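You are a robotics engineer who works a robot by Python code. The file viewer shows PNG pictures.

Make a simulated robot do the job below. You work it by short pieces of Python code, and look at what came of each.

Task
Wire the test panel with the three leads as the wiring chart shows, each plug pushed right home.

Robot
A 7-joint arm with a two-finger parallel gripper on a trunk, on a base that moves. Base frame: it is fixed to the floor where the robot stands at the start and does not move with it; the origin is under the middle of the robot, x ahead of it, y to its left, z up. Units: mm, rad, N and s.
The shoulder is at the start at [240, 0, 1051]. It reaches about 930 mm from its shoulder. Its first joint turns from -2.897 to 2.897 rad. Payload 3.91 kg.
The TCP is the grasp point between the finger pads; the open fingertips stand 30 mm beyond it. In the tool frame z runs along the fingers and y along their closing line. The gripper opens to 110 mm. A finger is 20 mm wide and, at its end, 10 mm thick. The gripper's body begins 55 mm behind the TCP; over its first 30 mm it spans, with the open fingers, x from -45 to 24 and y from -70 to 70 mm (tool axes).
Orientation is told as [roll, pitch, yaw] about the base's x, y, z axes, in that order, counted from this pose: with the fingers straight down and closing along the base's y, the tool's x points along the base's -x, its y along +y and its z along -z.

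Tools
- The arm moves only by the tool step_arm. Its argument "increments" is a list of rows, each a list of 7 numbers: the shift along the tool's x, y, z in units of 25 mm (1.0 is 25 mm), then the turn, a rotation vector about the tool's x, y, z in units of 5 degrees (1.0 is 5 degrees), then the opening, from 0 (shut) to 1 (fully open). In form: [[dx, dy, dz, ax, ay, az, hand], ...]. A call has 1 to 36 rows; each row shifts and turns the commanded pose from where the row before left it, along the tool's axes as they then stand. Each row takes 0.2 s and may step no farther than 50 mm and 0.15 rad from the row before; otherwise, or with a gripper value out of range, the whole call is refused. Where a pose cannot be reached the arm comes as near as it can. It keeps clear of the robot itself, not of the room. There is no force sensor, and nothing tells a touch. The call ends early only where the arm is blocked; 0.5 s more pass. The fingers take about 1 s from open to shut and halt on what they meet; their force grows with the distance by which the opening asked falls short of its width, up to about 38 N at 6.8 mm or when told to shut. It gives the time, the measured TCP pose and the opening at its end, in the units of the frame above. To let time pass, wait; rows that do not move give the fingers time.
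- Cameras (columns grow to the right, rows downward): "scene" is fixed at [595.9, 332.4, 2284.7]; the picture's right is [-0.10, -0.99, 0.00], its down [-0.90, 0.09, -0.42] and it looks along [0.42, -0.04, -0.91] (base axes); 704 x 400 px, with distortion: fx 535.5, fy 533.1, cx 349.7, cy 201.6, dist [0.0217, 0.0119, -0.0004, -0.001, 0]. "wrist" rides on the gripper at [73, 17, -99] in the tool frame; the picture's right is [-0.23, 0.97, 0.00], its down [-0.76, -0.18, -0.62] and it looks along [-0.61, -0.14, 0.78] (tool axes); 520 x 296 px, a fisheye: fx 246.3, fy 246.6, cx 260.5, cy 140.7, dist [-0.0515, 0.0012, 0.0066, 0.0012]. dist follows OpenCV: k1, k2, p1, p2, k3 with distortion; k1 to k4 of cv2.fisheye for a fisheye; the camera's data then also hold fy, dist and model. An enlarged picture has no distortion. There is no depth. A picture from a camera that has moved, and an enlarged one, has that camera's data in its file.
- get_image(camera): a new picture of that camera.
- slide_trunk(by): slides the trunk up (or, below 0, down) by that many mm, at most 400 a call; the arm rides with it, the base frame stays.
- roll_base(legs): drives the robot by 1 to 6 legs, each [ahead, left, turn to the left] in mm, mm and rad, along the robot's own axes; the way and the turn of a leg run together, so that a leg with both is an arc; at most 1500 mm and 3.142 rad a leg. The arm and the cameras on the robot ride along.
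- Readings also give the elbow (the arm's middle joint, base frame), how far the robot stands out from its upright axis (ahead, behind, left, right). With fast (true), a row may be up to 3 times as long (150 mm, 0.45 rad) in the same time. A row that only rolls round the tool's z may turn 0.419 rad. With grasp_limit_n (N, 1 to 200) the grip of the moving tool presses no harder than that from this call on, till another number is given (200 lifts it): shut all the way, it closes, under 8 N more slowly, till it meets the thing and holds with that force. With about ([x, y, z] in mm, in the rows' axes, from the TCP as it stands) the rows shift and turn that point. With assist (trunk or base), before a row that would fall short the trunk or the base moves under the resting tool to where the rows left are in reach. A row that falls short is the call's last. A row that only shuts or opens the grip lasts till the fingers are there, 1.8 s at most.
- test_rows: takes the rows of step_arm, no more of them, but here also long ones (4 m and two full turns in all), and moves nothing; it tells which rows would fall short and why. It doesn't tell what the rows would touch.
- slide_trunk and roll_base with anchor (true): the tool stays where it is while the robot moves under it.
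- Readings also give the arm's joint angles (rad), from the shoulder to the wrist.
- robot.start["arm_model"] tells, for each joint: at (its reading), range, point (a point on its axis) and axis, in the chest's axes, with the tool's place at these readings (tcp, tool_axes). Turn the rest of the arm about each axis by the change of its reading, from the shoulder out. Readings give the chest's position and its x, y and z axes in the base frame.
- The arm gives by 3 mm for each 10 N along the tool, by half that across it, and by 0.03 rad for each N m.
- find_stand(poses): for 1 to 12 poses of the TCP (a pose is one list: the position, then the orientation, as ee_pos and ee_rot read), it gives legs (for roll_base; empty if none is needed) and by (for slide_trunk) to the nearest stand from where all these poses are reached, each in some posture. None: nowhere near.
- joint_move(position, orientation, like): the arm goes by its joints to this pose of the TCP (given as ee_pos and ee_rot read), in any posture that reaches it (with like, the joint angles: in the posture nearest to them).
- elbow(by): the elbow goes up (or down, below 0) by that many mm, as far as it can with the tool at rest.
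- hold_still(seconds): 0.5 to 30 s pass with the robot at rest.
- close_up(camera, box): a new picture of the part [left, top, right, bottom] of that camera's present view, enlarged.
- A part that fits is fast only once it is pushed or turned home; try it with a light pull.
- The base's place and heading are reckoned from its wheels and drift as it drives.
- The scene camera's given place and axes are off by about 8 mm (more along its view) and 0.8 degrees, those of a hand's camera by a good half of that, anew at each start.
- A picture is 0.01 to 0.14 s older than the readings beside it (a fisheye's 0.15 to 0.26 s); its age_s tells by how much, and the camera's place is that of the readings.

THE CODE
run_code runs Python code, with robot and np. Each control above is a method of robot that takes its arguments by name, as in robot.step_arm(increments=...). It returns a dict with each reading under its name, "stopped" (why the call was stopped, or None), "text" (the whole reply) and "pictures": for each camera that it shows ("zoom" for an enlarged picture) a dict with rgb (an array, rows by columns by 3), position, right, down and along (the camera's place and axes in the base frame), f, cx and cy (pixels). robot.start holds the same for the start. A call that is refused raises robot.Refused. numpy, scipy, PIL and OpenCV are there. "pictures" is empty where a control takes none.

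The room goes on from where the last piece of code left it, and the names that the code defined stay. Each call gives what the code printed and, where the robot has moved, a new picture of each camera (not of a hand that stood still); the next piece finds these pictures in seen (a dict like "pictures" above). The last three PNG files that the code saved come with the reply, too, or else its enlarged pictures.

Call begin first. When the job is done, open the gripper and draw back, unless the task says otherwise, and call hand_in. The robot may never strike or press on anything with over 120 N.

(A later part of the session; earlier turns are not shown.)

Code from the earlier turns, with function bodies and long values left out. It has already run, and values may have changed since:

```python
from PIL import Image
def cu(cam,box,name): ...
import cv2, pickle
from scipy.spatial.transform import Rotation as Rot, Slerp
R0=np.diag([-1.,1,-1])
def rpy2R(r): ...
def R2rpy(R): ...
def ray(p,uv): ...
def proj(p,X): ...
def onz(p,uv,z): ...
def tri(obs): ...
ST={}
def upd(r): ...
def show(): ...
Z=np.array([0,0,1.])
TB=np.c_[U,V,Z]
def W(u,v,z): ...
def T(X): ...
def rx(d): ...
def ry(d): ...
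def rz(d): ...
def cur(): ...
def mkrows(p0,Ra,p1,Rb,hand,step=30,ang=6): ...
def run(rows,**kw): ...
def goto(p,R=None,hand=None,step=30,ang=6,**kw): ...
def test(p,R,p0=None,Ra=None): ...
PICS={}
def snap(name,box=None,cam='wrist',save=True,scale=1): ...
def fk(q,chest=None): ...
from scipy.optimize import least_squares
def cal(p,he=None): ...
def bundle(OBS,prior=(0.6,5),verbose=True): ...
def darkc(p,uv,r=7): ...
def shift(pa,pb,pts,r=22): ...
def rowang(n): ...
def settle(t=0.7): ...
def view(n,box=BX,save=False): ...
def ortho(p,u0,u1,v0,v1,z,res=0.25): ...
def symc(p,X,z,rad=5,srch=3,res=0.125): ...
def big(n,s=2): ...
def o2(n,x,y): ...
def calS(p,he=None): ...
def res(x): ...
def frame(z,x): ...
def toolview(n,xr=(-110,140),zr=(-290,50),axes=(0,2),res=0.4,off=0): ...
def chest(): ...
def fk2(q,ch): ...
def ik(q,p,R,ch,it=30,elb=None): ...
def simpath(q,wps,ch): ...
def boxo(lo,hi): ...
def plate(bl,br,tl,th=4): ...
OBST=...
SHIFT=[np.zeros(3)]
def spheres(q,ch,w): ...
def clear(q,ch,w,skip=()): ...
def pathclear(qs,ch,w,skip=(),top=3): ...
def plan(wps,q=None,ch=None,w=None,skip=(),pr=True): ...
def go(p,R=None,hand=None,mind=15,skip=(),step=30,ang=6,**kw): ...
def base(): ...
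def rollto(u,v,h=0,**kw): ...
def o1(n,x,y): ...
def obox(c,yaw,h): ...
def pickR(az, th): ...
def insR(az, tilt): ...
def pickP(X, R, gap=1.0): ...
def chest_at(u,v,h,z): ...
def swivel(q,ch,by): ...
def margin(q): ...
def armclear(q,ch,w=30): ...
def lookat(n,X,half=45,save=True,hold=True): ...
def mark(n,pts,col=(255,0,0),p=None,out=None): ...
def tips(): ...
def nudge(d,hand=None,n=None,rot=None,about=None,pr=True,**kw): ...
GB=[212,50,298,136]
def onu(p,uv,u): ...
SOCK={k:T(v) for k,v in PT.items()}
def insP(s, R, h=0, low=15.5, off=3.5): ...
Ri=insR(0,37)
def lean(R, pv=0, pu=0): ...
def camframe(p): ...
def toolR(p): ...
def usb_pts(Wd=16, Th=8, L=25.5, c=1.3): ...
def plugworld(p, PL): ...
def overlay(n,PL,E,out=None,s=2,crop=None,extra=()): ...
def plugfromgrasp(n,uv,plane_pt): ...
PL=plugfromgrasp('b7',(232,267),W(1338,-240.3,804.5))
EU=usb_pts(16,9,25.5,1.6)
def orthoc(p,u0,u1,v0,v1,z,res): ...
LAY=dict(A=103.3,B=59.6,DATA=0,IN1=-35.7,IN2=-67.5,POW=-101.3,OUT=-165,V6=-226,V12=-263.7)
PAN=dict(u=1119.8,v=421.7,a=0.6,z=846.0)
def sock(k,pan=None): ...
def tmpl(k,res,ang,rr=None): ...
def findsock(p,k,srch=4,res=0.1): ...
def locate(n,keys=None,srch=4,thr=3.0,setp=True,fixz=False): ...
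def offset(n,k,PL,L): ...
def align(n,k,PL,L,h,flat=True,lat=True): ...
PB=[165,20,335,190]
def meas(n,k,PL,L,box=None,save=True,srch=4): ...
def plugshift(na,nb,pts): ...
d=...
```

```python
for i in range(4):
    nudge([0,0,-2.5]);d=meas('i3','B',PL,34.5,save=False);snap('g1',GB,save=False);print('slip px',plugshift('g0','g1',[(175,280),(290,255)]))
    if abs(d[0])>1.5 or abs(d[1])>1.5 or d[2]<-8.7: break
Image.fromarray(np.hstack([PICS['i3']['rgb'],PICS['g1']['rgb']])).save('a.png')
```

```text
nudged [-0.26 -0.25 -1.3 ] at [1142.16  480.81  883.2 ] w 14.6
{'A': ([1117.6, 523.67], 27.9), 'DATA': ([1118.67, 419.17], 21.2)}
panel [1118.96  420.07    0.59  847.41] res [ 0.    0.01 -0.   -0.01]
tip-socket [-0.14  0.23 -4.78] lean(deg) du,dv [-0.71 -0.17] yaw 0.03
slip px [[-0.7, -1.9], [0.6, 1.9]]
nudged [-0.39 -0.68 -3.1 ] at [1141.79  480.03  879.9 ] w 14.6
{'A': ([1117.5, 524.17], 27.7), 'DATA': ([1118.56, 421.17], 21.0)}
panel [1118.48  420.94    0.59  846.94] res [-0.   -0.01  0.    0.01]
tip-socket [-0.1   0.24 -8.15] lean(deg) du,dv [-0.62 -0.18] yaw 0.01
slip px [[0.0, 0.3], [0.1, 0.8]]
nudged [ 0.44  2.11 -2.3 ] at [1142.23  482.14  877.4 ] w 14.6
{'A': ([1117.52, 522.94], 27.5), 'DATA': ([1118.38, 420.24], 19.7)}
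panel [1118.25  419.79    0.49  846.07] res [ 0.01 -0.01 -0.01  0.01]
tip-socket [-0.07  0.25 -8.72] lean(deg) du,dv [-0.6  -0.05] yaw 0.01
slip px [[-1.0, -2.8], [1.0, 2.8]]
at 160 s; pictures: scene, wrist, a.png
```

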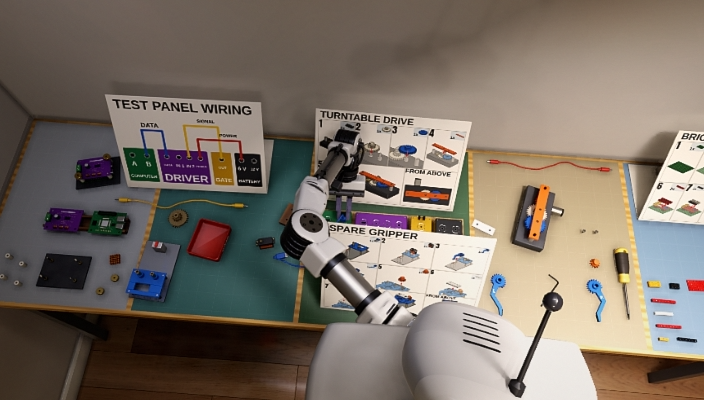

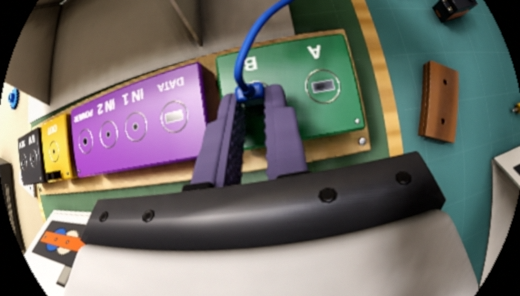

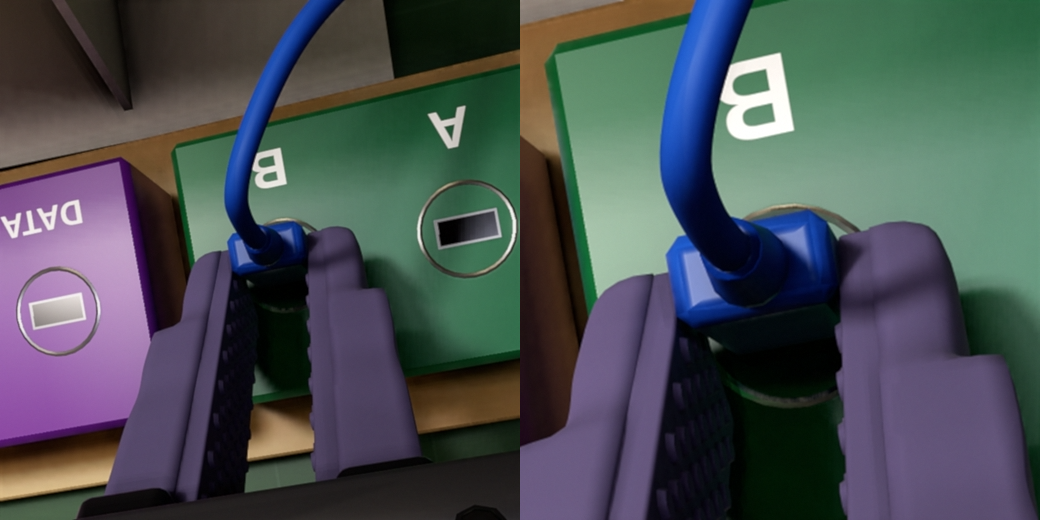

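```python
nudge([0,0,-2]);d=meas('i3','B',PL,34.5,save=False)
nudge([0,0,6]);d=meas('i3','B',PL,34.5,save=False)
nudge([0,0,1.5]);d=meas('i3','B',PL,34.5,save=False);snap('g1',GB)
```

```text
nudged [-0.1  -0.02  0.  ] at [1142.14  482.03  877.4 ] w 14.6
{'A': ([1117.36, 523.19], 28.0), 'DATA': ([1118.25, 419.79], 20.6)}
panel [1118.26  419.86    0.49  846.19] res [ 0.  0. -0. -0.]
tip-socket [-0.09  0.24 -8.83] lean(deg) du,dv [-0.64 -0.  ] yaw 0.0
nudged [-0.31  0.05  0.3 ] at [1141.93  482.09  877.6 ] w 14.6
{'A': ([1116.68, 523.45], 27.4), 'DATA': ([1118.56, 420.36], 23.6)}
panel [1118.51  420.21    1.03  845.89] res [-0.02 -0.    0.02  0.  ]
tip-socket [-0.07  0.26 -8.74] lean(deg) du,dv [0.29 0.01] yaw -0.0
nudged [-0.13  0.18  0.1 ] at [1142.64  480.39  878.5 ] w 14.6
{'A': ([1118.16, 523.49], 27.3), 'DATA': ([1119.21, 420.01], 24.8)}
panel [1119.26  420.15    0.61  846.12] res [ 0.02  0.   -0.02 -0.  ]
tip-socket [-0.08  0.26 -8.87] lean(deg) du,dv [ 0.45 -0.23] yaw 0.44
at 164 s; pictures: scene, wrist, g1.png
```

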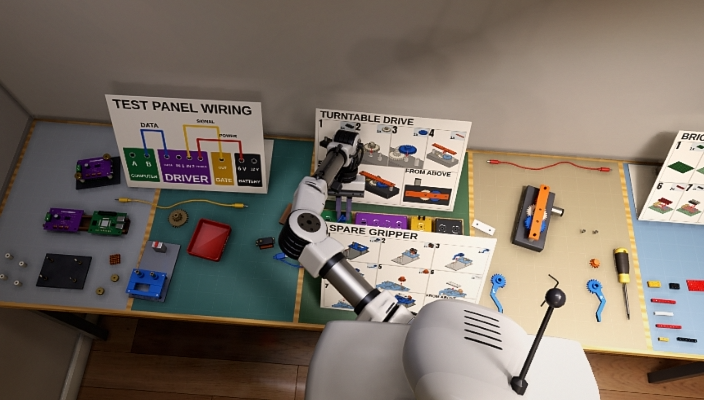

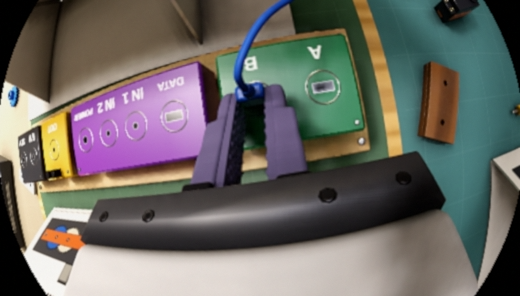

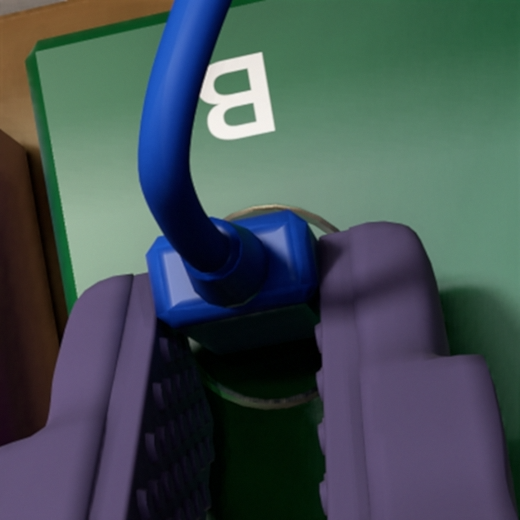

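```python
nudge([0,0,-1]);nudge([0,0,0],hand=0.3)
P,R=cur();go(P+W(18,0,45),R,mind=10,step=10)
settle();snap('j1',[200,0,300,100])
go(W(1160,500,1020),lean(Ri,0,-15),step=20);
go(W(1060,620,1030),TB@rz(-90)@R0 if False else lean(Ri,0,-30),hand=0.8,step=20);settle();show()
snap('j2',[130,0,400,270]);snap('s3',[220,170,380,310],cam='scene');
```

```text
nudged [0. 0. 0.] at [1142.64  480.39  878.5 ] w 14.6
nudged [-0.16  0.89 -2.1 ] at [1142.48  481.27  876.4 ] w 32.6
Traceback (most recent call last):
  File "code53", line 3, in <module>
    P,R=cur();go(P+W(18,0,45),R,mind=10,step=10)
              ~~^^^^^^^^^^^^^^^^^^^^^^^^^^^^^^^^
  File "code23", line 50, in go
    if e>2 or c[0][1]<mind: raise RuntimeError('unsafe %s %s'%(e,c))
                            ^^^^^^^^^^^^^^^^^^^^^^^^^^^^^^^^^^^^^^^^
RuntimeError: unsafe 0.00021316934356439813 [('finger-panel', 2.3), ('wrist-back', 12.4), ('fore-back', 23.1), ('neck-back', 24.8)]
at 165 s; pictures: scene, wrist
```

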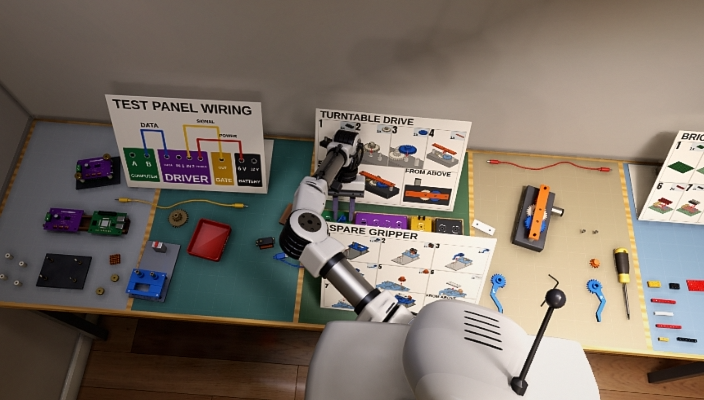

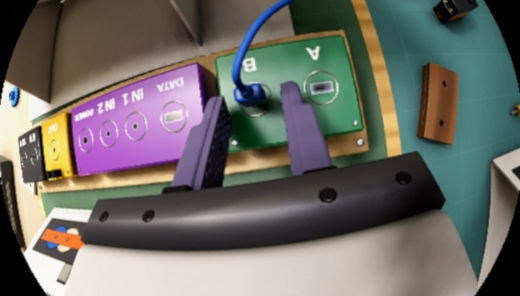

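```python
FP=[('finger','panel')]
P,R=cur();go(P+W(18,0,45),R,mind=10,step=10,skip=FP)
go(W(1160,500,1020),lean(Ri,0,-15),step=20);
go(W(1090,640,1000),TB@rz(-20)@R0,hand=0.9,step=20);settle();show()
snap('j2',[100,0,370,270]);snap('s3',[220,170,380,310],cam='scene');
```

```text
at [1158.53  481.28  921.8 ] err [-1.95  0.01  0.4 ] ang [0. 0. 0.] w 32.6
   clear [('wrist-back', 12.4), ('fore-back', 23.1)] dq 0.02
at [1158.86  500.54 1019.7 ] err [-1.14  0.54 -0.3 ] ang [ 0.   -0.29 -0.19] w 32.6
   clear [('wrist-back', 21.9), ('fore-back', 32.4)] dq 0.02
at [1091.11  641.05 1001.  ] err [1.11 1.05 1.  ] ang [0.36 0.05 0.  ] w 99.0
   clear [('body-front', 53.1), ('finger-front', 63.3)] dq 0.01
{'time_s': 171.7, 'ee_pos': [1187.6, 438.9, 1001.6], 'ee_rot': [0.003, 0.007, -0.523], 'gripper_width': 99.0, 'joint angles': [-1.599, 1.822, 1.686, 1.695, -1.805, -1.433, 0.284], 'elbow': [830.9, 486.0, 1249.4], 'robot x, y, heading': [508.9, 191.5, -0.173], 'trunk travel left (down, up)': [-677.0, 5.0], 'stands out': [672.0, 340.0, 433.0, 340.0]}
at 172 s; pictures: scene, wrist, j2.png, s3.png
```

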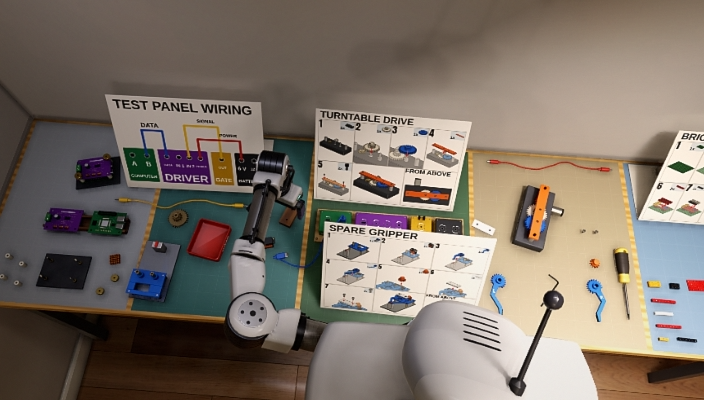

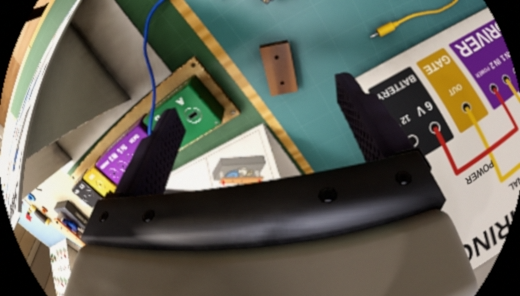

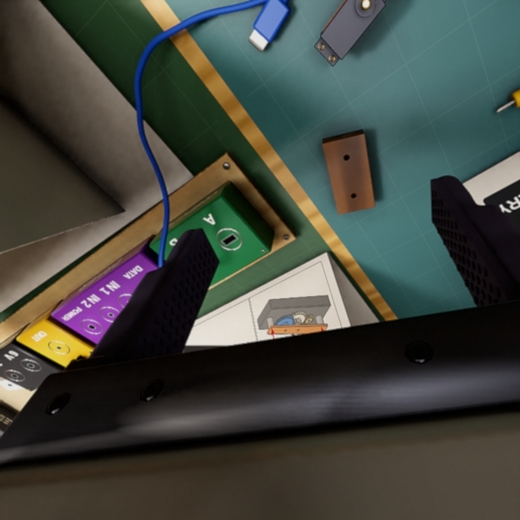

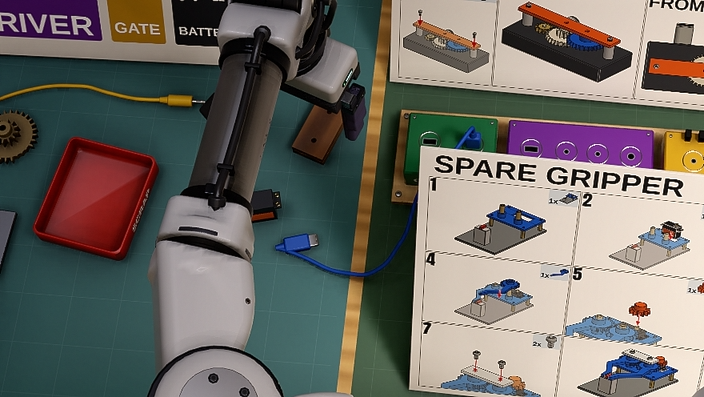

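```python
OBST['servo']=boxo((1035,660,802),(1075,730,835));OBST['wood']=obox((1143,632,807),-17,(35,21,8));OBST['tray']=obox((1043,850,812),-10,(60,48,14))
rollto(330,560)
Xb=W(1005,635,805)
go(W(1000,690,990),TB@rz(-80)@R0,step=25);lookat('k1',Xb,70)
go(W(960,640,980),TB@rz(0)@R0,step=25);lookat('k2',Xb,70);show()
```

```text
base [331.6  555.85   0.01]
at [999.1  688.98 991.5 ] err [-0.9  -1.02  1.5 ] ang [-0.17  0.    0.13] w 99.0
   clear [('finger-servo', 125.0), ('motor-front', 129.5)] dq 0.01
at [960.69 641.11 980.1 ] err [0.69 1.11 0.1 ] ang [ 0.31 -0.23 -0.06] w 99.0
   clear [('body-front', 58.8), ('finger-front', 61.0)] dq 0.03
{'time_s': 182.1, 'ee_pos': [1058.2, 462.9, 980.0], 'ee_rot': [0.006, -0.003, -0.179], 'gripper_width': 99.0, 'joint angles': [-1.279, 1.876, 1.67, 2.178, -1.765, -1.323, -0.848], 'elbow': [847.9, 743.3, 1269.2], 'robot x, y, heading': [423.7, 489.4, -0.17], 'trunk travel left (down, up)': [-678.0, 4.0], 'stands out': [679.0, 340.0, 397.0, 340.0]}
at 182 s; pictures: scene, wrist, k1.png, k2.png
```

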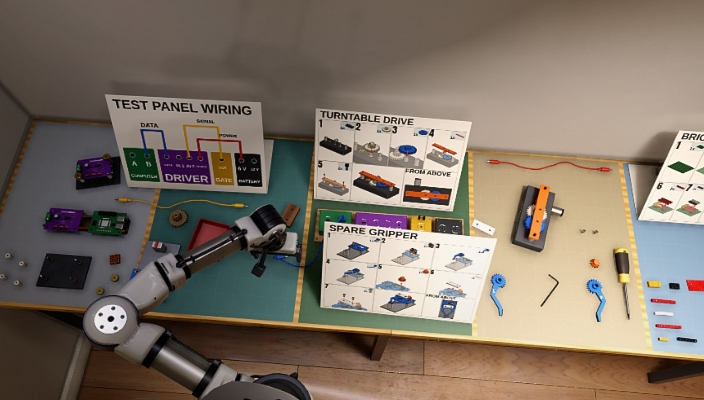

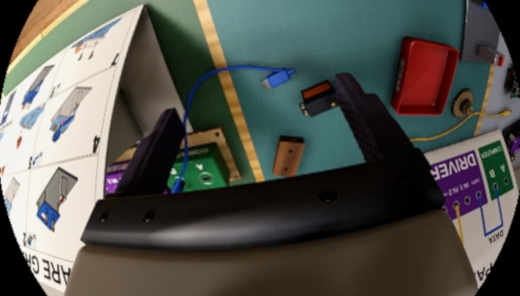

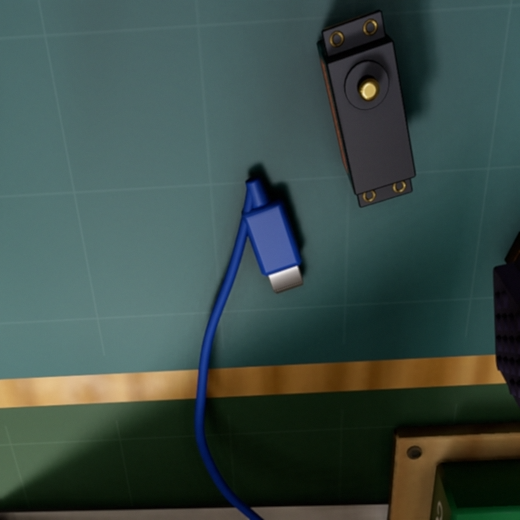

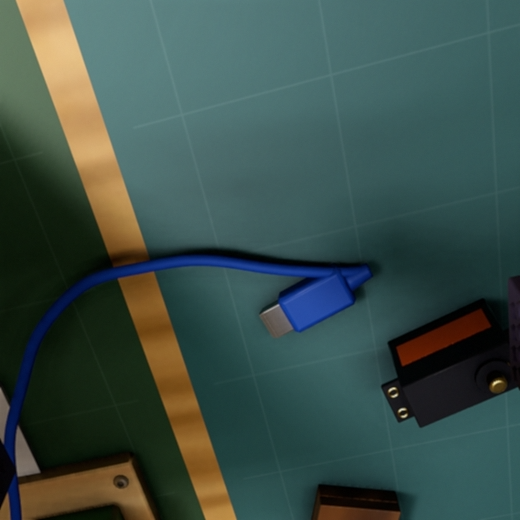

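```python
for n,o in dict(tip=[o1('k1',290,289),o1('k2',268,325)],ftop=[o1('k1',283,267),o1('k2',290,315)],boot=[o1('k1',253,181),o1('k2',371,271)],cab=[o1('k1',203,372),o1('k2',145,265)],servo=[o1('k1',369,197),o1('k2',394,392)],servotop=[o1('k1',368,90),o1('k2',496,385)],scr=[o1('k1',414,452),o1('k2',121,482)]).items():
    X,e=tri(o);print(n,T(X),np.round(e,1))
def grid(p,u0,u1,v0,v1,z,res,st=10):
    im,us,vs=ortho(p,u0,u1,v0,v1,z,res);im=np.clip((im/255.)**.75*255,0,255).astype(np.uint8)
    for u in range(int(np.ceil(u0/st))*st,int(u1)+1,st):
        i=int(round((u1-u)/res))
        if 0<=i<len(us): im[i,::5]=(255,255,0);cv2.putText(im,str(u),(1,i-2),0,.35,(255,255,0))
    for v in range(int(np.ceil(v0/st))*st,int(v1)+1,st):
        j=int(round((v1-v)/res))
        if 0<=j<len(vs): im[::5,j]=(255,255,0);cv2.putText(im,str(v),(j+2,10),0,.35,(255,255,0))
    return im
Image.fromarray(grid(cal(PICS['k1']),960,1050,560,690,807,0.2)).save('a.png')
```

```text
tip [1017.54  635.76  804.61] [0.5 0.5]
ftop [1014.98  644.92  805.32] [0.6 0.6]
boot [1004.7   677.16  805.54] [0.6 0.6]
cab [982.51 599.15 805.44] [2.7 2.7]
servo [1042.35  677.73  829.66] [0.7 0.7]
servotop [1038.59  712.07  843.54] [1.2 1.2]
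scr [1071.91  558.84  810.11] [1.1 1.1]
at 182 s; pictures: a.png
```

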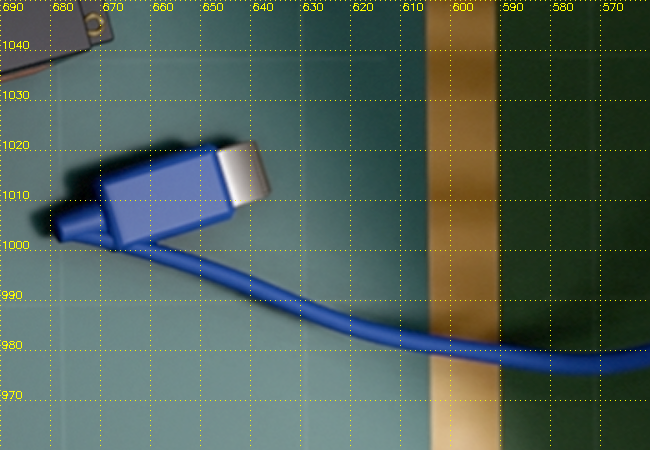

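```python
OBST['servo']=obox((1043,703,822),15,(12,32,23))
Rg=TB@rz(-73.3)@R0;Pg=W(1019.7,633.8,831.5)
go(Pg+[0,0,100],Rg,hand=0.18);go(Pg+[0,0,15],Rg,step=15,mind=8)
lookat('k3',W(1015,645,810),43);mark('k3',tips()+[x-[0,0,15] for x in tips()])
```

```text
at [1019.45  633.38  931.8 ] err [-0.25 -0.42  0.3 ] ang [-0.1   0.33 -0.04] w 20.0
   clear [('body-front', 55.7), ('motor-front', 59.1)] dq 0.02
at [1019.97  636.73  846.3 ] err [ 0.27  2.93 -0.2 ] ang [-0.16 -0.08 -0.04] w 20.0
   clear [('finger-table', 16.0), ('finger-servo', 26.2)] dq 0.01
at 188 s; pictures: scene, wrist, k3.png
```

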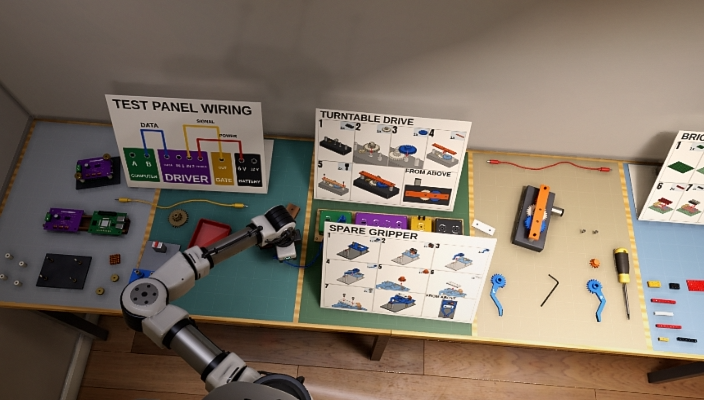

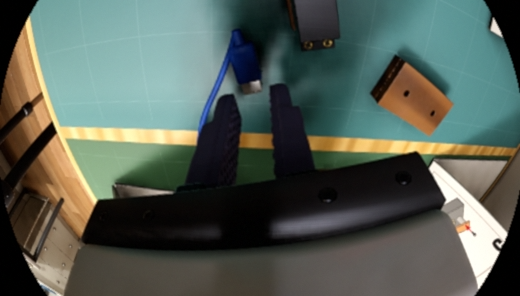

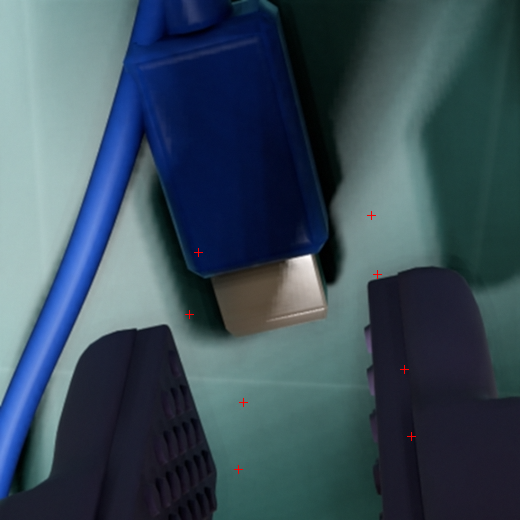

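```python
nudge([1.3,-4.2,0]);nudge([0,0,-14.3]);settle();snap('k4',GB)
nudge([0,0,0],hand=0.0,grasp_limit_n=15);settle();snap('k5',GB);show()
```

```text
nudged [ 0.1  -4.55  0.7 ] at [1019.82  632.43  847.4 ] w 20.0
nudged [  1.28  -2.62 -14.6 ] at [1021.1   629.82  832.8 ] w 20.0
nudged [-0.02  0.1   0.  ] at [1021.   629.8  833.1] w 11.2
{'time_s': 191.9, 'ee_pos': [1115.5, 441.3, 833.1], 'ee_rot': [0.002, -0.001, -1.456], 'gripper_width': 11.2, 'joint angles': [-1.08, 1.593, 1.909, 1.929, -1.471, -1.243, 0.429], 'elbow': [909.1, 715.6, 1156.4], 'robot x, y, heading': [423.7, 489.4, -0.17], 'trunk travel left (down, up)': [-678.0, 4.0], 'stands out': [748.0, 340.0, 375.0, 340.0]}
at 192 s; pictures: scene, wrist, k4.png, k5.png
```

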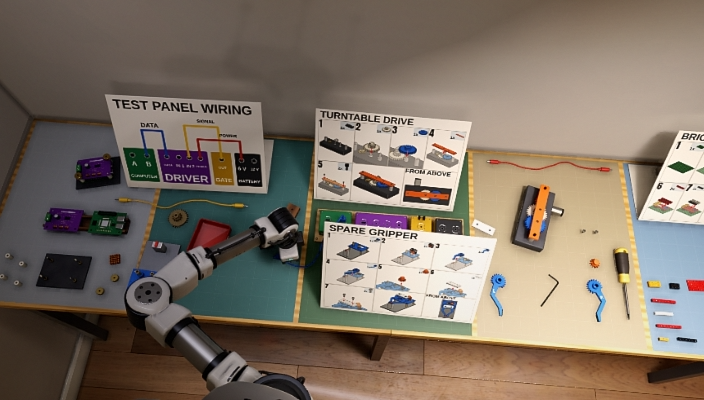

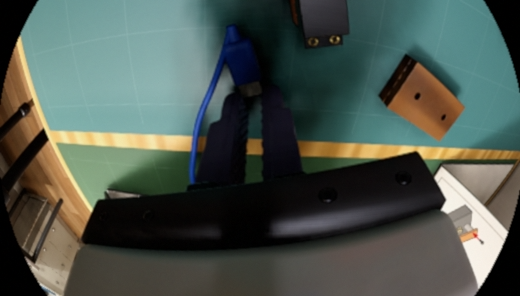

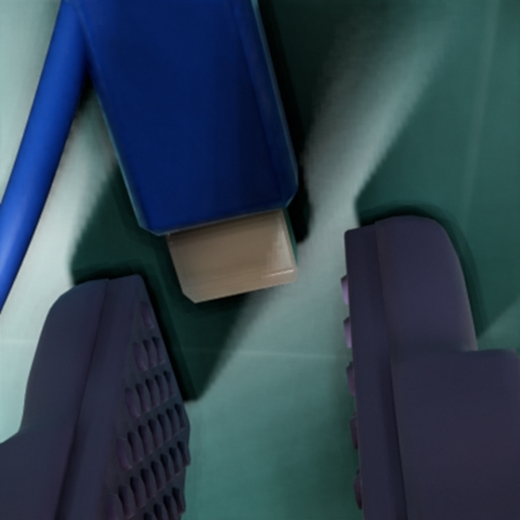

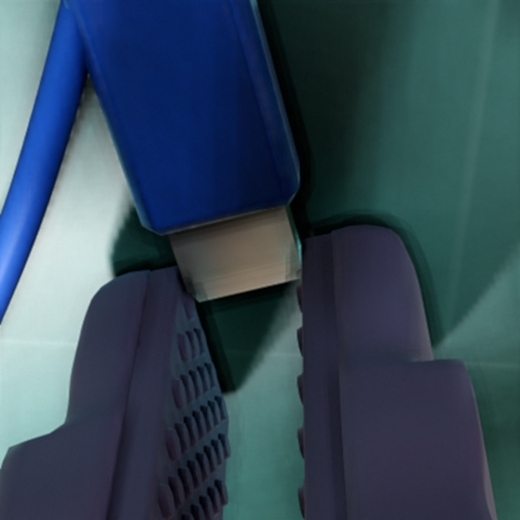

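```python
nudge([0,0,0],hand=0.17);nudge([-1.2,4.0,-1.0]);nudge([0,0,0],hand=0.0,grasp_limit_n=15);settle();snap('k5',GB)
assert 10<ST['gripper_width']<13
Rg2=TB@rz(-20)@R0
z0=cur()[0][2]
go(W(1000,628,z0+1.5),TB@rz(-45)@R0,step=5,ang=4,skip=[('finger','table')],mind=8)
go(W(1000,632,z0+1.5),Rg2,step=5,ang=4,skip=[('finger','table')],mind=8)
settle();snap('k6',[150,0,330,180]);show()
```

```text
nudged [ 0.02 -0.1   0.  ] at [1021.02  629.7   833.1 ] w 19.0
nudged [-2.4   4.35 -0.8 ] at [1018.62  634.05  832.3 ] w 19.0
nudged [-0.1  -0.02  0.1 ] at [1018.52  634.03  832.4 ] w 11.6
at [1001.76  628.92  832.9 ] err [ 1.76  0.92 -1.  ] ang [-0.14 -0.3  -0.26] w 11.4
   clear [('finger-servo', 27.0), ('body-servo', 42.9)] dq 0.01
at [998.73 631.63 834.8 ] err [-1.27 -0.37  0.9 ] ang [-0.1   0.52  0.18] w 11.4
   clear [('finger-servo', 35.6), ('body-servo', 43.5)] dq 0.01
{'time_s': 199.2, 'ee_pos': [1093.6, 447.4, 834.4], 'ee_rot': [-0.005, 0.007, -0.524], 'gripper_width': 11.4, 'joint angles': [-1.133, 1.567, 1.895, 1.995, -1.438, -1.281, -0.524], 'elbow': [893.5, 727.8, 1148.0], 'robot x, y, heading': [423.7, 489.4, -0.17], 'trunk travel left (down, up)': [-674.0, 9.0], 'stands out': [719.0, 340.0, 383.0, 340.0]}
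at 199 s; pictures: scene, wrist, k5.png, k6.png
```

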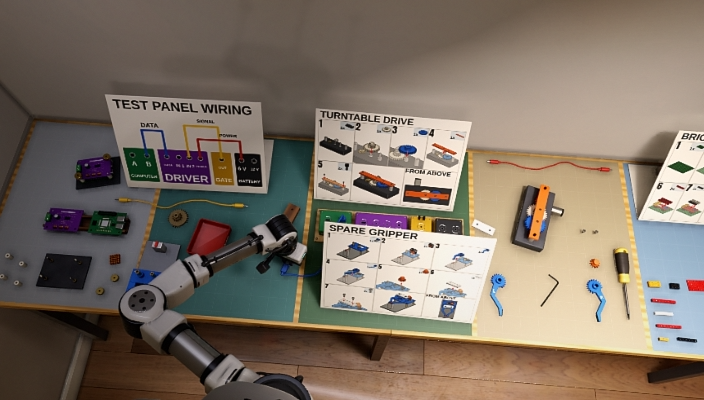

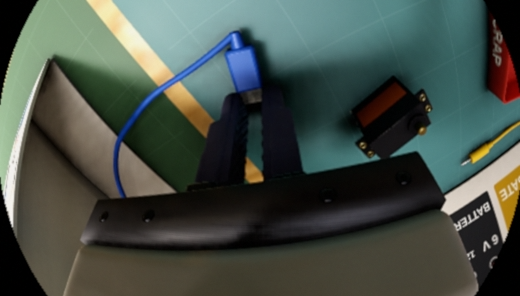

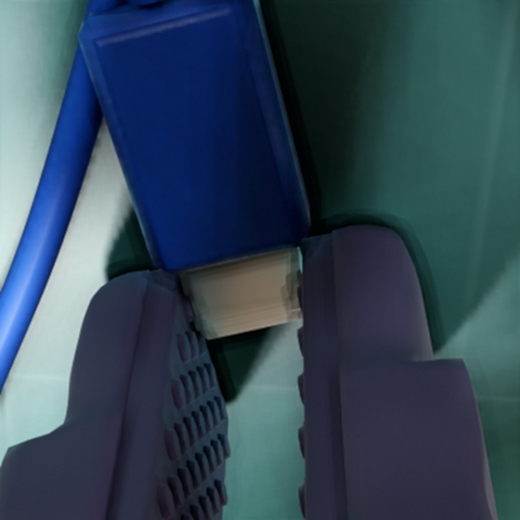

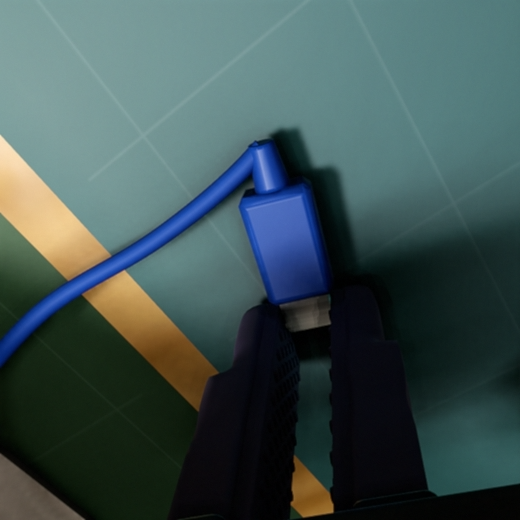

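```python
go(W(1000,640,832.6),TB@rz(-5)@R0,step=5,ang=4,skip=[('finger','table')],mind=8)
nudge([0,0,0],hand=0.25,grasp_limit_n=200)
go(cur()[0]+[0,0,130],step=15,skip=[('finger','table')],hand=0.3)
go(W(960,650,990),TB@rz(-5)@R0,hand=0.6)
Rp=pickR(-5,53);Pp=pickP(W(974,642,0),Rp,0.5)
for bu,bv in [(460,280),(400,330),(330,400)]:
    ch=chest_at(bu,bv,0.0,1159);q,e=ik(ST['joint angles'],W(960,650,990),TB@rz(-5)@R0,ch,it=100);print(bu,bv,e,q)
    qs,e,c=plan([(Pp+[0,0,100],Rp),(Pp,Rp)],q=q,ch=ch,w=30,skip=[('finger','table')])
    qs,e,c=plan([(Pp+[0,0,100],Rp),(W(1060,630,970),lean(Ri,0,-45)),(W(1130,560,970),lean(Ri,0,-15)),(insP(SOCK['DATA'],Ri,70),lean(Ri,0,-5)),(insP(SOCK['DATA'],Ri,0),Ri)],q=qs[-1],ch=ch,w=15,skip=[('finger','table'),('cam','table')]+FP)
```

```text
at [1000.36  639.64  832.  ] err [ 0.36 -0.36 -0.6 ] ang [ 0.29 -0.02  0.24] w 11.4
   clear [('finger-servo', 30.6), ('body-servo', 42.6)] dq 0.01
nudged [-0.02  0.1   0.  ] at [1000.34  639.74  832.  ] w 26.9
at [1000.47  639.56  962.5 ] err [ 0.13 -0.18  0.5 ] ang [-0.03 -0.11 -0.  ] w 33.1
   clear [('finger-servo', 24.3), ('body-servo', 41.6)] dq 0.01
at [960.53 652.26 989.6 ] err [ 0.53  2.26 -0.4 ] ang [ 0.26 -0.13  0.24] w 66.3
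   clear [('body-front', 51.8), ('finger-front', 71.7)] dq 0.01
460 280 0.0008707721807681456 [-1.95  1.71  1.57  1.98 -1.7  -1.52  0.06]
plan err 0.0 q [-2.52  1.01  1.84  2.03 -1.51 -0.82  0.72] limit margin 0.35 j 1 elbow [475.94 484.09 959.8 ] [('cam-table', 12.9), ('body-table', 41.3), ('finger-servo', 49.2), ('body-front', 57.8)]
plan err 0.0 q [-0.91  1.54  1.83  1.39 -1.88 -1.88 -0.49] limit margin 0.11 j 6 elbow [ 946.01  544.81 1137.81] [('fore-front', 3.5), ('wrist-back', 5.3), ('fore-back', 20.6), ('neck-back', 22.3)]
400 330 0.0005993722844593741 [-1.78  1.72  1.58  1.98 -1.71 -1.51 -0.11]
plan err 0.0 q [-2.36  1.08  1.93  2.11 -1.29 -0.66  0.4 ] limit margin 0.32 j 4 elbow [442.14 574.69 978.54] [('cam-table', 12.9), ('body-table', 41.3), ('finger-servo', 49.2), ('body-front', 57.8)]
plan err 0.0 q [-0.69  1.5   1.79  1.13 -1.88 -1.93 -0.46] limit margin 0.07 j 6 elbow [ 937.94  532.45 1125.05] [('fore-front', -7.4), ('wrist-back', 6.0), ('fore-back', 20.6), ('neck-back', 22.3)]
330 400 0.0001986403259883513 [-1.54  1.73  1.59  1.94 -1.72 -1.5  -0.31]
plan err 0.0 q [-2.1   1.13  1.99  2.17 -0.85 -0.59 -0.16] limit margin 0.26 j 4 elbow [435.42 692.61 992.04] [('cam-table', 12.9), ('body-table', 41.3), ('finger-servo', 49.2), ('body-front', 57.8)]
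plan err 0.0 q [-0.31  1.46  1.76  0.58 -1.84 -2.   -0.29] limit margin 0.01 j 6 elbow [ 920.1   475.76 1111.26] [('fore-front', -20.5), ('wrist-back', 9.9), ('fore-back', 20.7), ('neck-back', 22.3)]
at 205 s; pictures: scene, wrist
```

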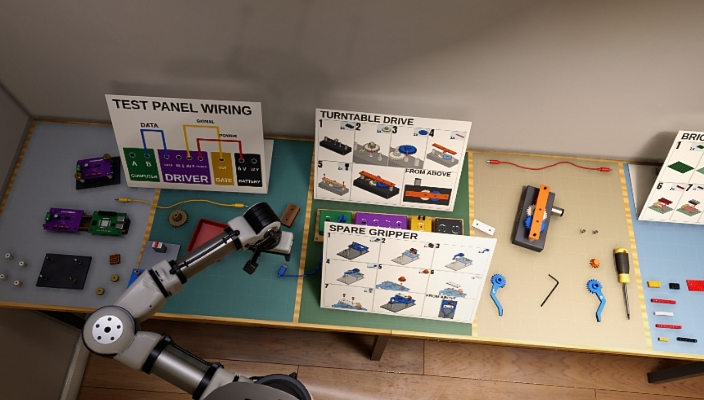

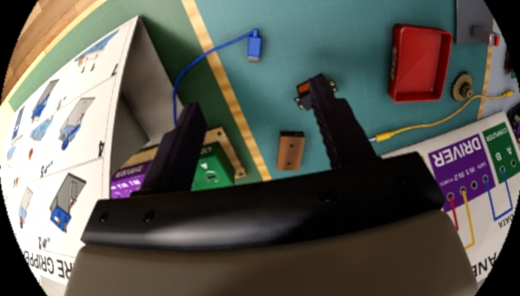

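```python
go(W(990,730,1000),TB@rz(-5)@R0)
rollto(290,470)
Xb=W(976,642,805)
go(W(930,650,960),TB@rz(-5)@R0);lookat('k1',Xb,43)
go(W(975,640,900),TB@rz(-5)@ry(-15)@R0);lookat('k2',Xb,43);show()
qs,e,c=plan([(Pp+[0,0,70],Rp),(Pp,Rp)],w=30,skip=[('finger','table')])
Image.fromarray(np.hstack([grid(cal(PICS[n]),940,1010,610,680,809.5,0.14) for n in('k1','k2')])).save('a.png')
```

```text
at [ 989.04  724.97 1000.1 ] err [-0.96 -5.03  0.1 ] ang [-0.25 -0.05 -0.27] w 66.3
   clear [('body-front', 71.9), ('finger-front', 89.3)] dq 0.01
base [293.59 472.     0.01]
at [930.42 649.65 959.4 ] err [ 0.42 -0.35 -0.6 ] ang [-0.17 -0.19 -0.27] w 66.3
   clear [('body-front', 71.9), ('finger-front', 80.5)] dq 0.02
at [973.15 640.69 899.7 ] err [-1.85  0.69 -0.3 ] ang [0.49 0.33 0.17] w 66.3
   clear [('finger-servo', 47.3), ('body-front', 52.7)] dq 0.05
{'time_s': 211.2, 'ee_pos': [1070.3, 460.4, 899.7], 'ee_rot': [0.007, -0.254, -0.262], 'gripper_width': 66.3, 'joint angles': [-1.426, 1.614, 1.733, 2.065, -1.386, -1.194, -0.581], 'elbow': [747.5, 701.3, 1156.3], 'robot x, y, heading': [371.5, 413.0, -0.162], 'trunk travel left (down, up)': [-663.0, 19.0], 'stands out': [714.0, 340.0, 420.0, 340.0]}
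plan err 0.0 q [-1.87  1.18  2.02  2.24 -0.49 -0.67 -0.65] limit margin 0.22 j 4 elbow [461.4  794.23 997.82] [('cam-table', 12.9), ('body-table', 41.3), ('finger-servo', 49.2), ('body-front', 53.3)]
at 211 s; pictures: scene, wrist, k1.png, k2.png, a.png
```

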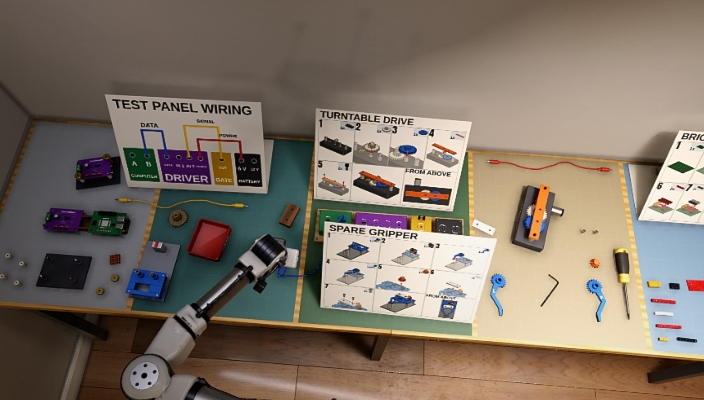

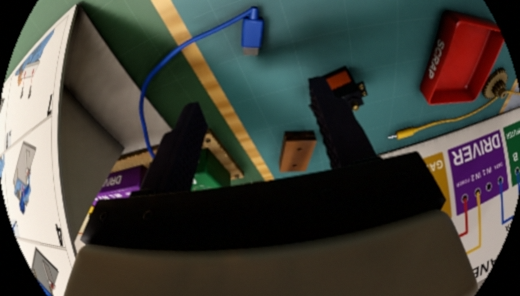

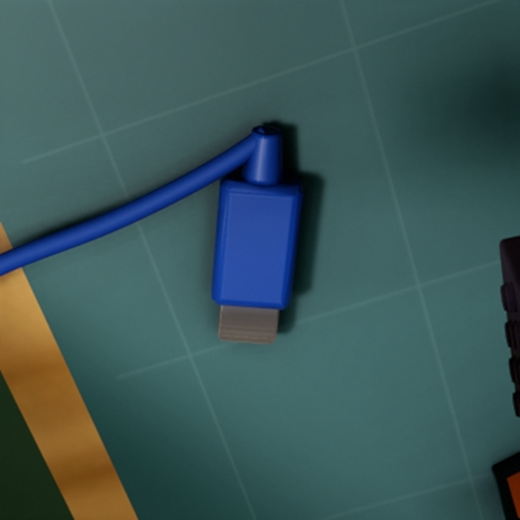

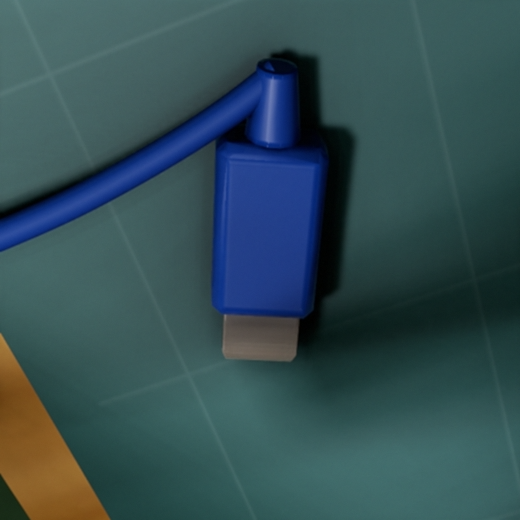

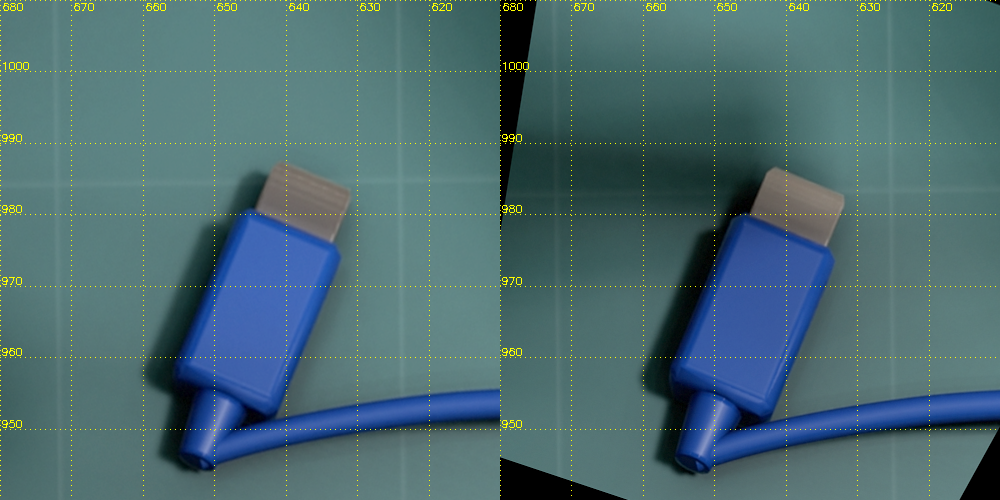

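```python
def dirv(az): return np.array([np.cos(np.radians(az)),np.sin(np.radians(az)),0])
az=-22;FF=np.array([978.3,639.4,805]);Rp=pickR(az,53);Pp=pickP(W(*(FF-14.5*dirv(az))),Rp,0.3)
FT=[('finger','table'),('cam','table')]
qs,e,c=plan([(Pp+[0,0,70],Rp),(Pp,Rp)],w=30,skip=FT)
go(Pp+[0,0,70],Rp,hand=0.2);go(Pp+[0,0,14],Rp,step=12,skip=FT);show()
lookat('k3',W(*FF)+[0,0,8],43)
def plugmarks(FF,az,L=25.5,hw=8,top=4.5):
    d=dirv(az);n=dirv(az+90);return [W(*(FF-a*d+b*n+[0,0,top])) for a in(0,L) for b in(-hw,hw)]
mark('k3',plugmarks(FF,az))
```

```text
plan err 0.0 q [-1.87  1.29  2.    2.14 -1.14 -0.46  0.05] limit margin 0.33 j 4 elbow [ 457.09  807.27 1032.53] [('body-table', 41.1), ('finger-servo', 52.5), ('body-front', 53.3), ('neck-table', 60.6)]
at [949.93 653.62 896.2 ] err [ 1.71  2.07 -0.64] ang [-0.3  -0.42 -0.16] w 22.2
   clear [('finger-servo', 47.5), ('body-front', 53.3)] dq 0.02
at [946.7  651.22 839.6 ] err [-1.52 -0.33 -1.24] ang [-0.26  0.23 -0.  ] w 22.2
   clear [('finger-servo', 54.5), ('body-table', 55.1)] dq 0.02
{'time_s': 214.8, 'ee_pos': [1046.1, 475.4, 839.6], 'ee_rot': [-0.01, -0.924, -0.552], 'gripper_width': 22.2, 'joint angles': [-1.881, 1.286, 1.99, 2.143, -1.152, -0.469, 0.059], 'elbow': [586.5, 712.5, 1040.4], 'robot x, y, heading': [371.5, 413.0, -0.162], 'trunk travel left (down, up)': [-671.0, 12.0], 'stands out': [692.0, 340.0, 408.0, 340.0]}
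at 216 s; pictures: scene, wrist, k3.png
```

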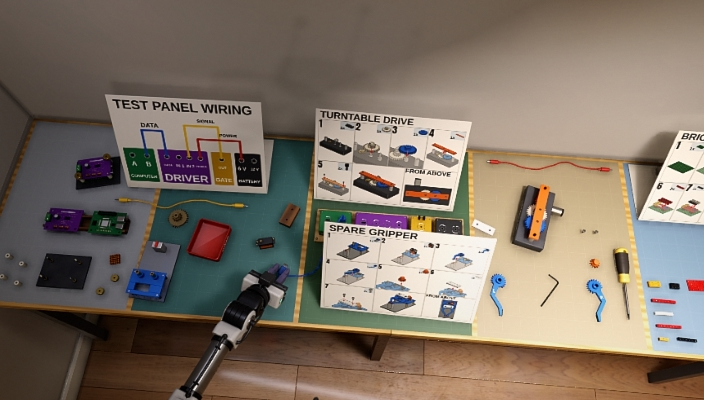

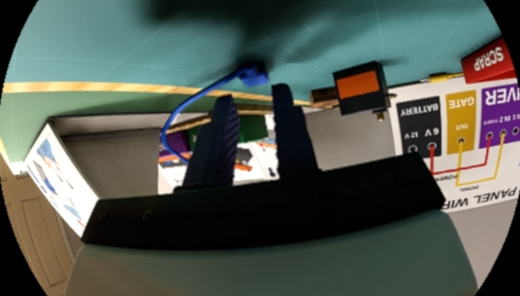

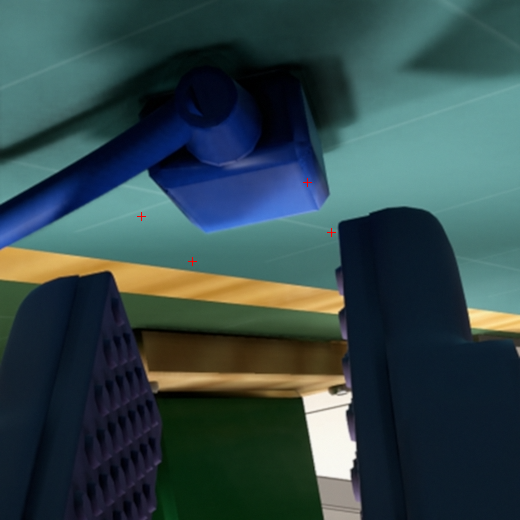

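```python
Xs={}
for n,o in dict(ftop=[o1('k1',251,304),o1('k2',262,312),o1('k3',262.5,220.5)],boot=[o1('k1',264,130),o1('k2',277,68),o1('k3',208,96)]).items():
    X,e=tri(o);Xs[n]=T(X);print(n,T(X),np.round(e,1))
# desired: the same plug pose in the camera frame as at the first grasp
p=cal(PICS['k3']);o,A=plugworld(p,PL)
want_ftop=T(o+A[:,2]*24.3)+[0,0,4.5];want_boot=T(o-A[:,2]*9)
print(want_ftop,want_boot,T(A[:,2]))
print(Xs['ftop']-want_ftop,Xs['boot']-want_boot)
```

```text
ftop [979.19 639.4  806.43] [0.4 0.3 0.2]
boot [948.23 652.24 801.91] [0.8 0.3 0.5]
[976.13 638.32 819.5 ] [945.25 650.78 815.01] [ 0.93 -0.37 -0.  ]
[  3.06   1.08 -13.07] [  2.98   1.46 -13.1 ]
at 216 s; pictures: none, as the robot has not moved
```

```python
nudge([3.0,1.2,0]);nudge([0,0,-12.5]);settle();snap('k4',GB,save=False);overlay('k4',PL,EU,s=1)
```

```text
nudged [ 3.67 -0.06  0.6 ] at [950.4  650.96 840.3 ] w 22.2
nudged [  0.14   0.33 -11.8 ] at [950.55 651.3  828.5 ] w 22.2
at 218 s; pictures: scene, wrist, k4.png
```

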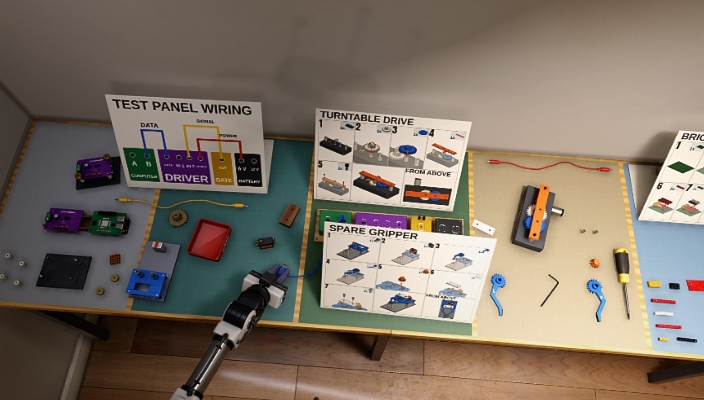

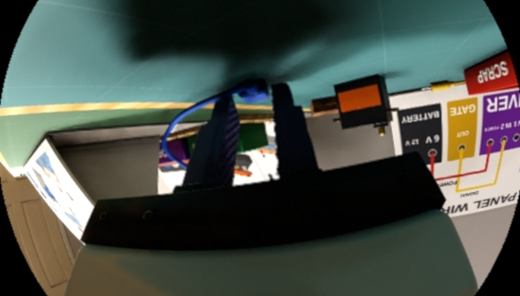

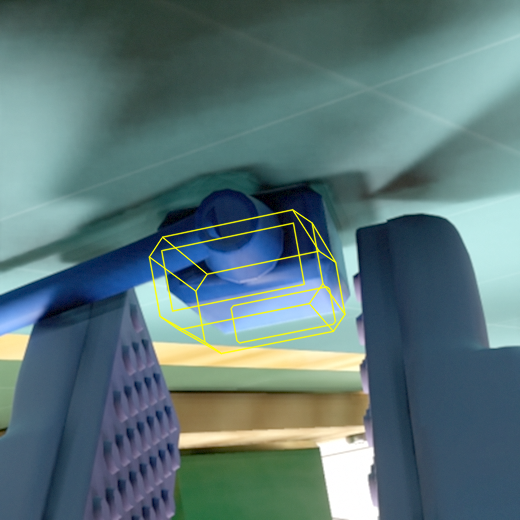

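```python
nudge(1.2*dirv(az+90)+[0,0,-2.3]);settle();snap('k4',GB,save=False);a=overlay('k4',PL,EU,'',s=1)
nudge([0,0,0],hand=0.0,grasp_limit_n=200);settle();snap('k5',GB,save=False);b=overlay('k5',PL,EU,'',s=1)
Image.fromarray(np.hstack([a,b])).save('a.png');show()
```

```text
nudged [ 0.38  1.29 -2.  ] at [950.91 652.68 826.8 ] w 22.2
nudged [ 0.12 -0.08  0.1 ] at [950.95 652.48 827.1 ] w 14.7
{'time_s': 220.3, 'ee_pos': [1050.4, 475.9, 827.1], 'ee_rot': [-0.002, -0.923, -0.558], 'gripper_width': 14.7, 'joint angles': [-1.869, 1.271, 2.005, 2.114, -1.143, -0.456, 0.075], 'elbow': [593.3, 713.0, 1034.2], 'robot x, y, heading': [371.5, 413.0, -0.162], 'trunk travel left (down, up)': [-671.0, 12.0], 'stands out': [694.0, 340.0, 407.0, 340.0]}
at 220 s; pictures: scene, wrist, a.png
```

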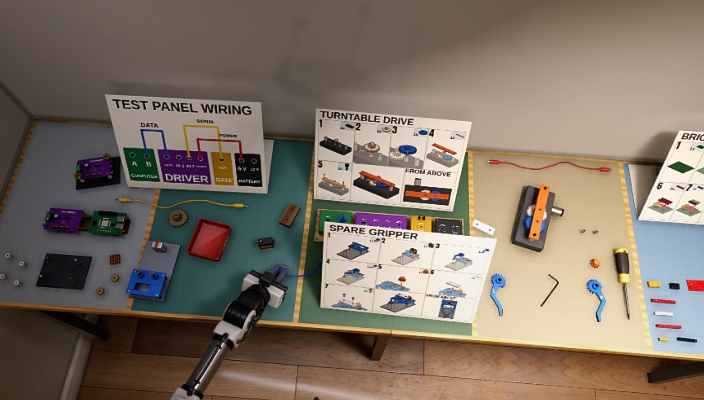

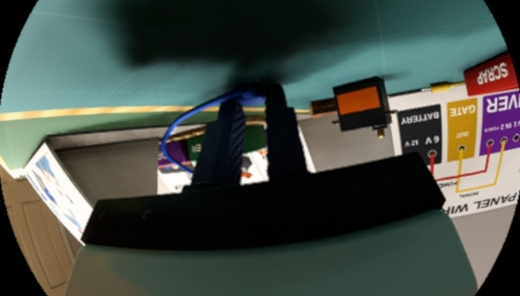

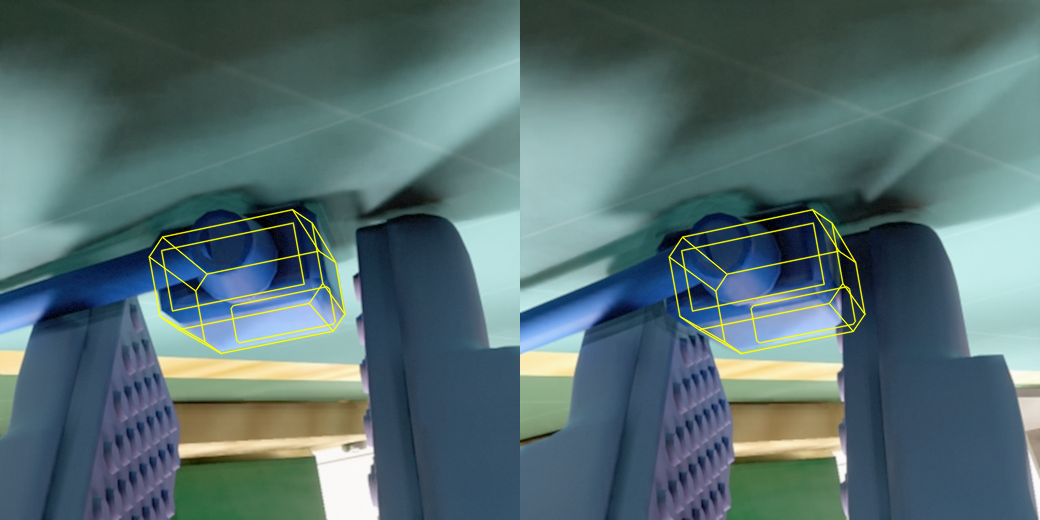

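```python
nudge([0,0,25]);go(W(985,640,930),Rp,step=12)
go(W(1075,630,985),lean(Ri,0,-37),step=12,ang=4);show()
q=np.array(ST['joint angles']);P,R=cur();b0=base()
for t in np.linspace(0,1,6):
    ch=chest_at(b0[0]+(468-b0[0])*t,b0[1]+(265-b0[1])*t,b0[2],ST['chest position'][2]);q,e=ik(q,P,R,ch);print(T(fk2(q,ch)[2][3]),armclear(q,ch),round(margin(q),2))
settle();snap('k6',GB,save=False);overlay('k6',PL,EU,s=1);
```

```text
nudged [ 1.45 -0.15 24.3 ] at [952.3  652.32 851.4 ] w 14.7
at [983.57 641.53 930.  ] err [-1.43  1.53  0.  ] ang [0.06 0.17 0.07] w 14.7
   clear [('finger-table', 26.1), ('cam-table', 38.0)] dq 0.01
at [1075.97  630.23  986.6 ] err [0.97 0.23 1.6 ] ang [ 0.01 -0.29 -0.06] w 14.7
   clear [('body-front', 49.0), ('finger-servo', 71.1)] dq 0.03
{'time_s': 227.3, 'ee_pos': [1169.7, 432.1, 986.6], 'ee_rot': [0.001, -0.005, -0.177], 'gripper_width': 14.7, 'joint angles': [-1.042, 1.723, 1.649, 1.541, -1.723, -1.494, -0.478], 'elbow': [862.9, 622.1, 1213.5], 'robot x, y, heading': [371.5, 413.0, -0.162], 'trunk travel left (down, up)': [-676.0, 6.0], 'stands out': [833.0, 340.0, 360.0, 340.0]}
[ 740.98  767.32 1212.95] (('wrist', 'front'), 118) 0.44
[ 734.84  750.96 1215.19] (('wrist', 'front'), 118) 0.44
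[ 727.7   728.27 1216.51] (('wrist', 'front'), 118) 0.43
[ 720.88  699.61 1216.95] (('wrist', 'front'), 118) 0.43
[ 715.83  665.54 1216.6 ] (('wrist', 'front'), 118) 0.43
[ 714.03  626.95 1215.52] (('wrist', 'front'), 119) 0.44
at 228 s; pictures: scene, wrist, k6.png
```

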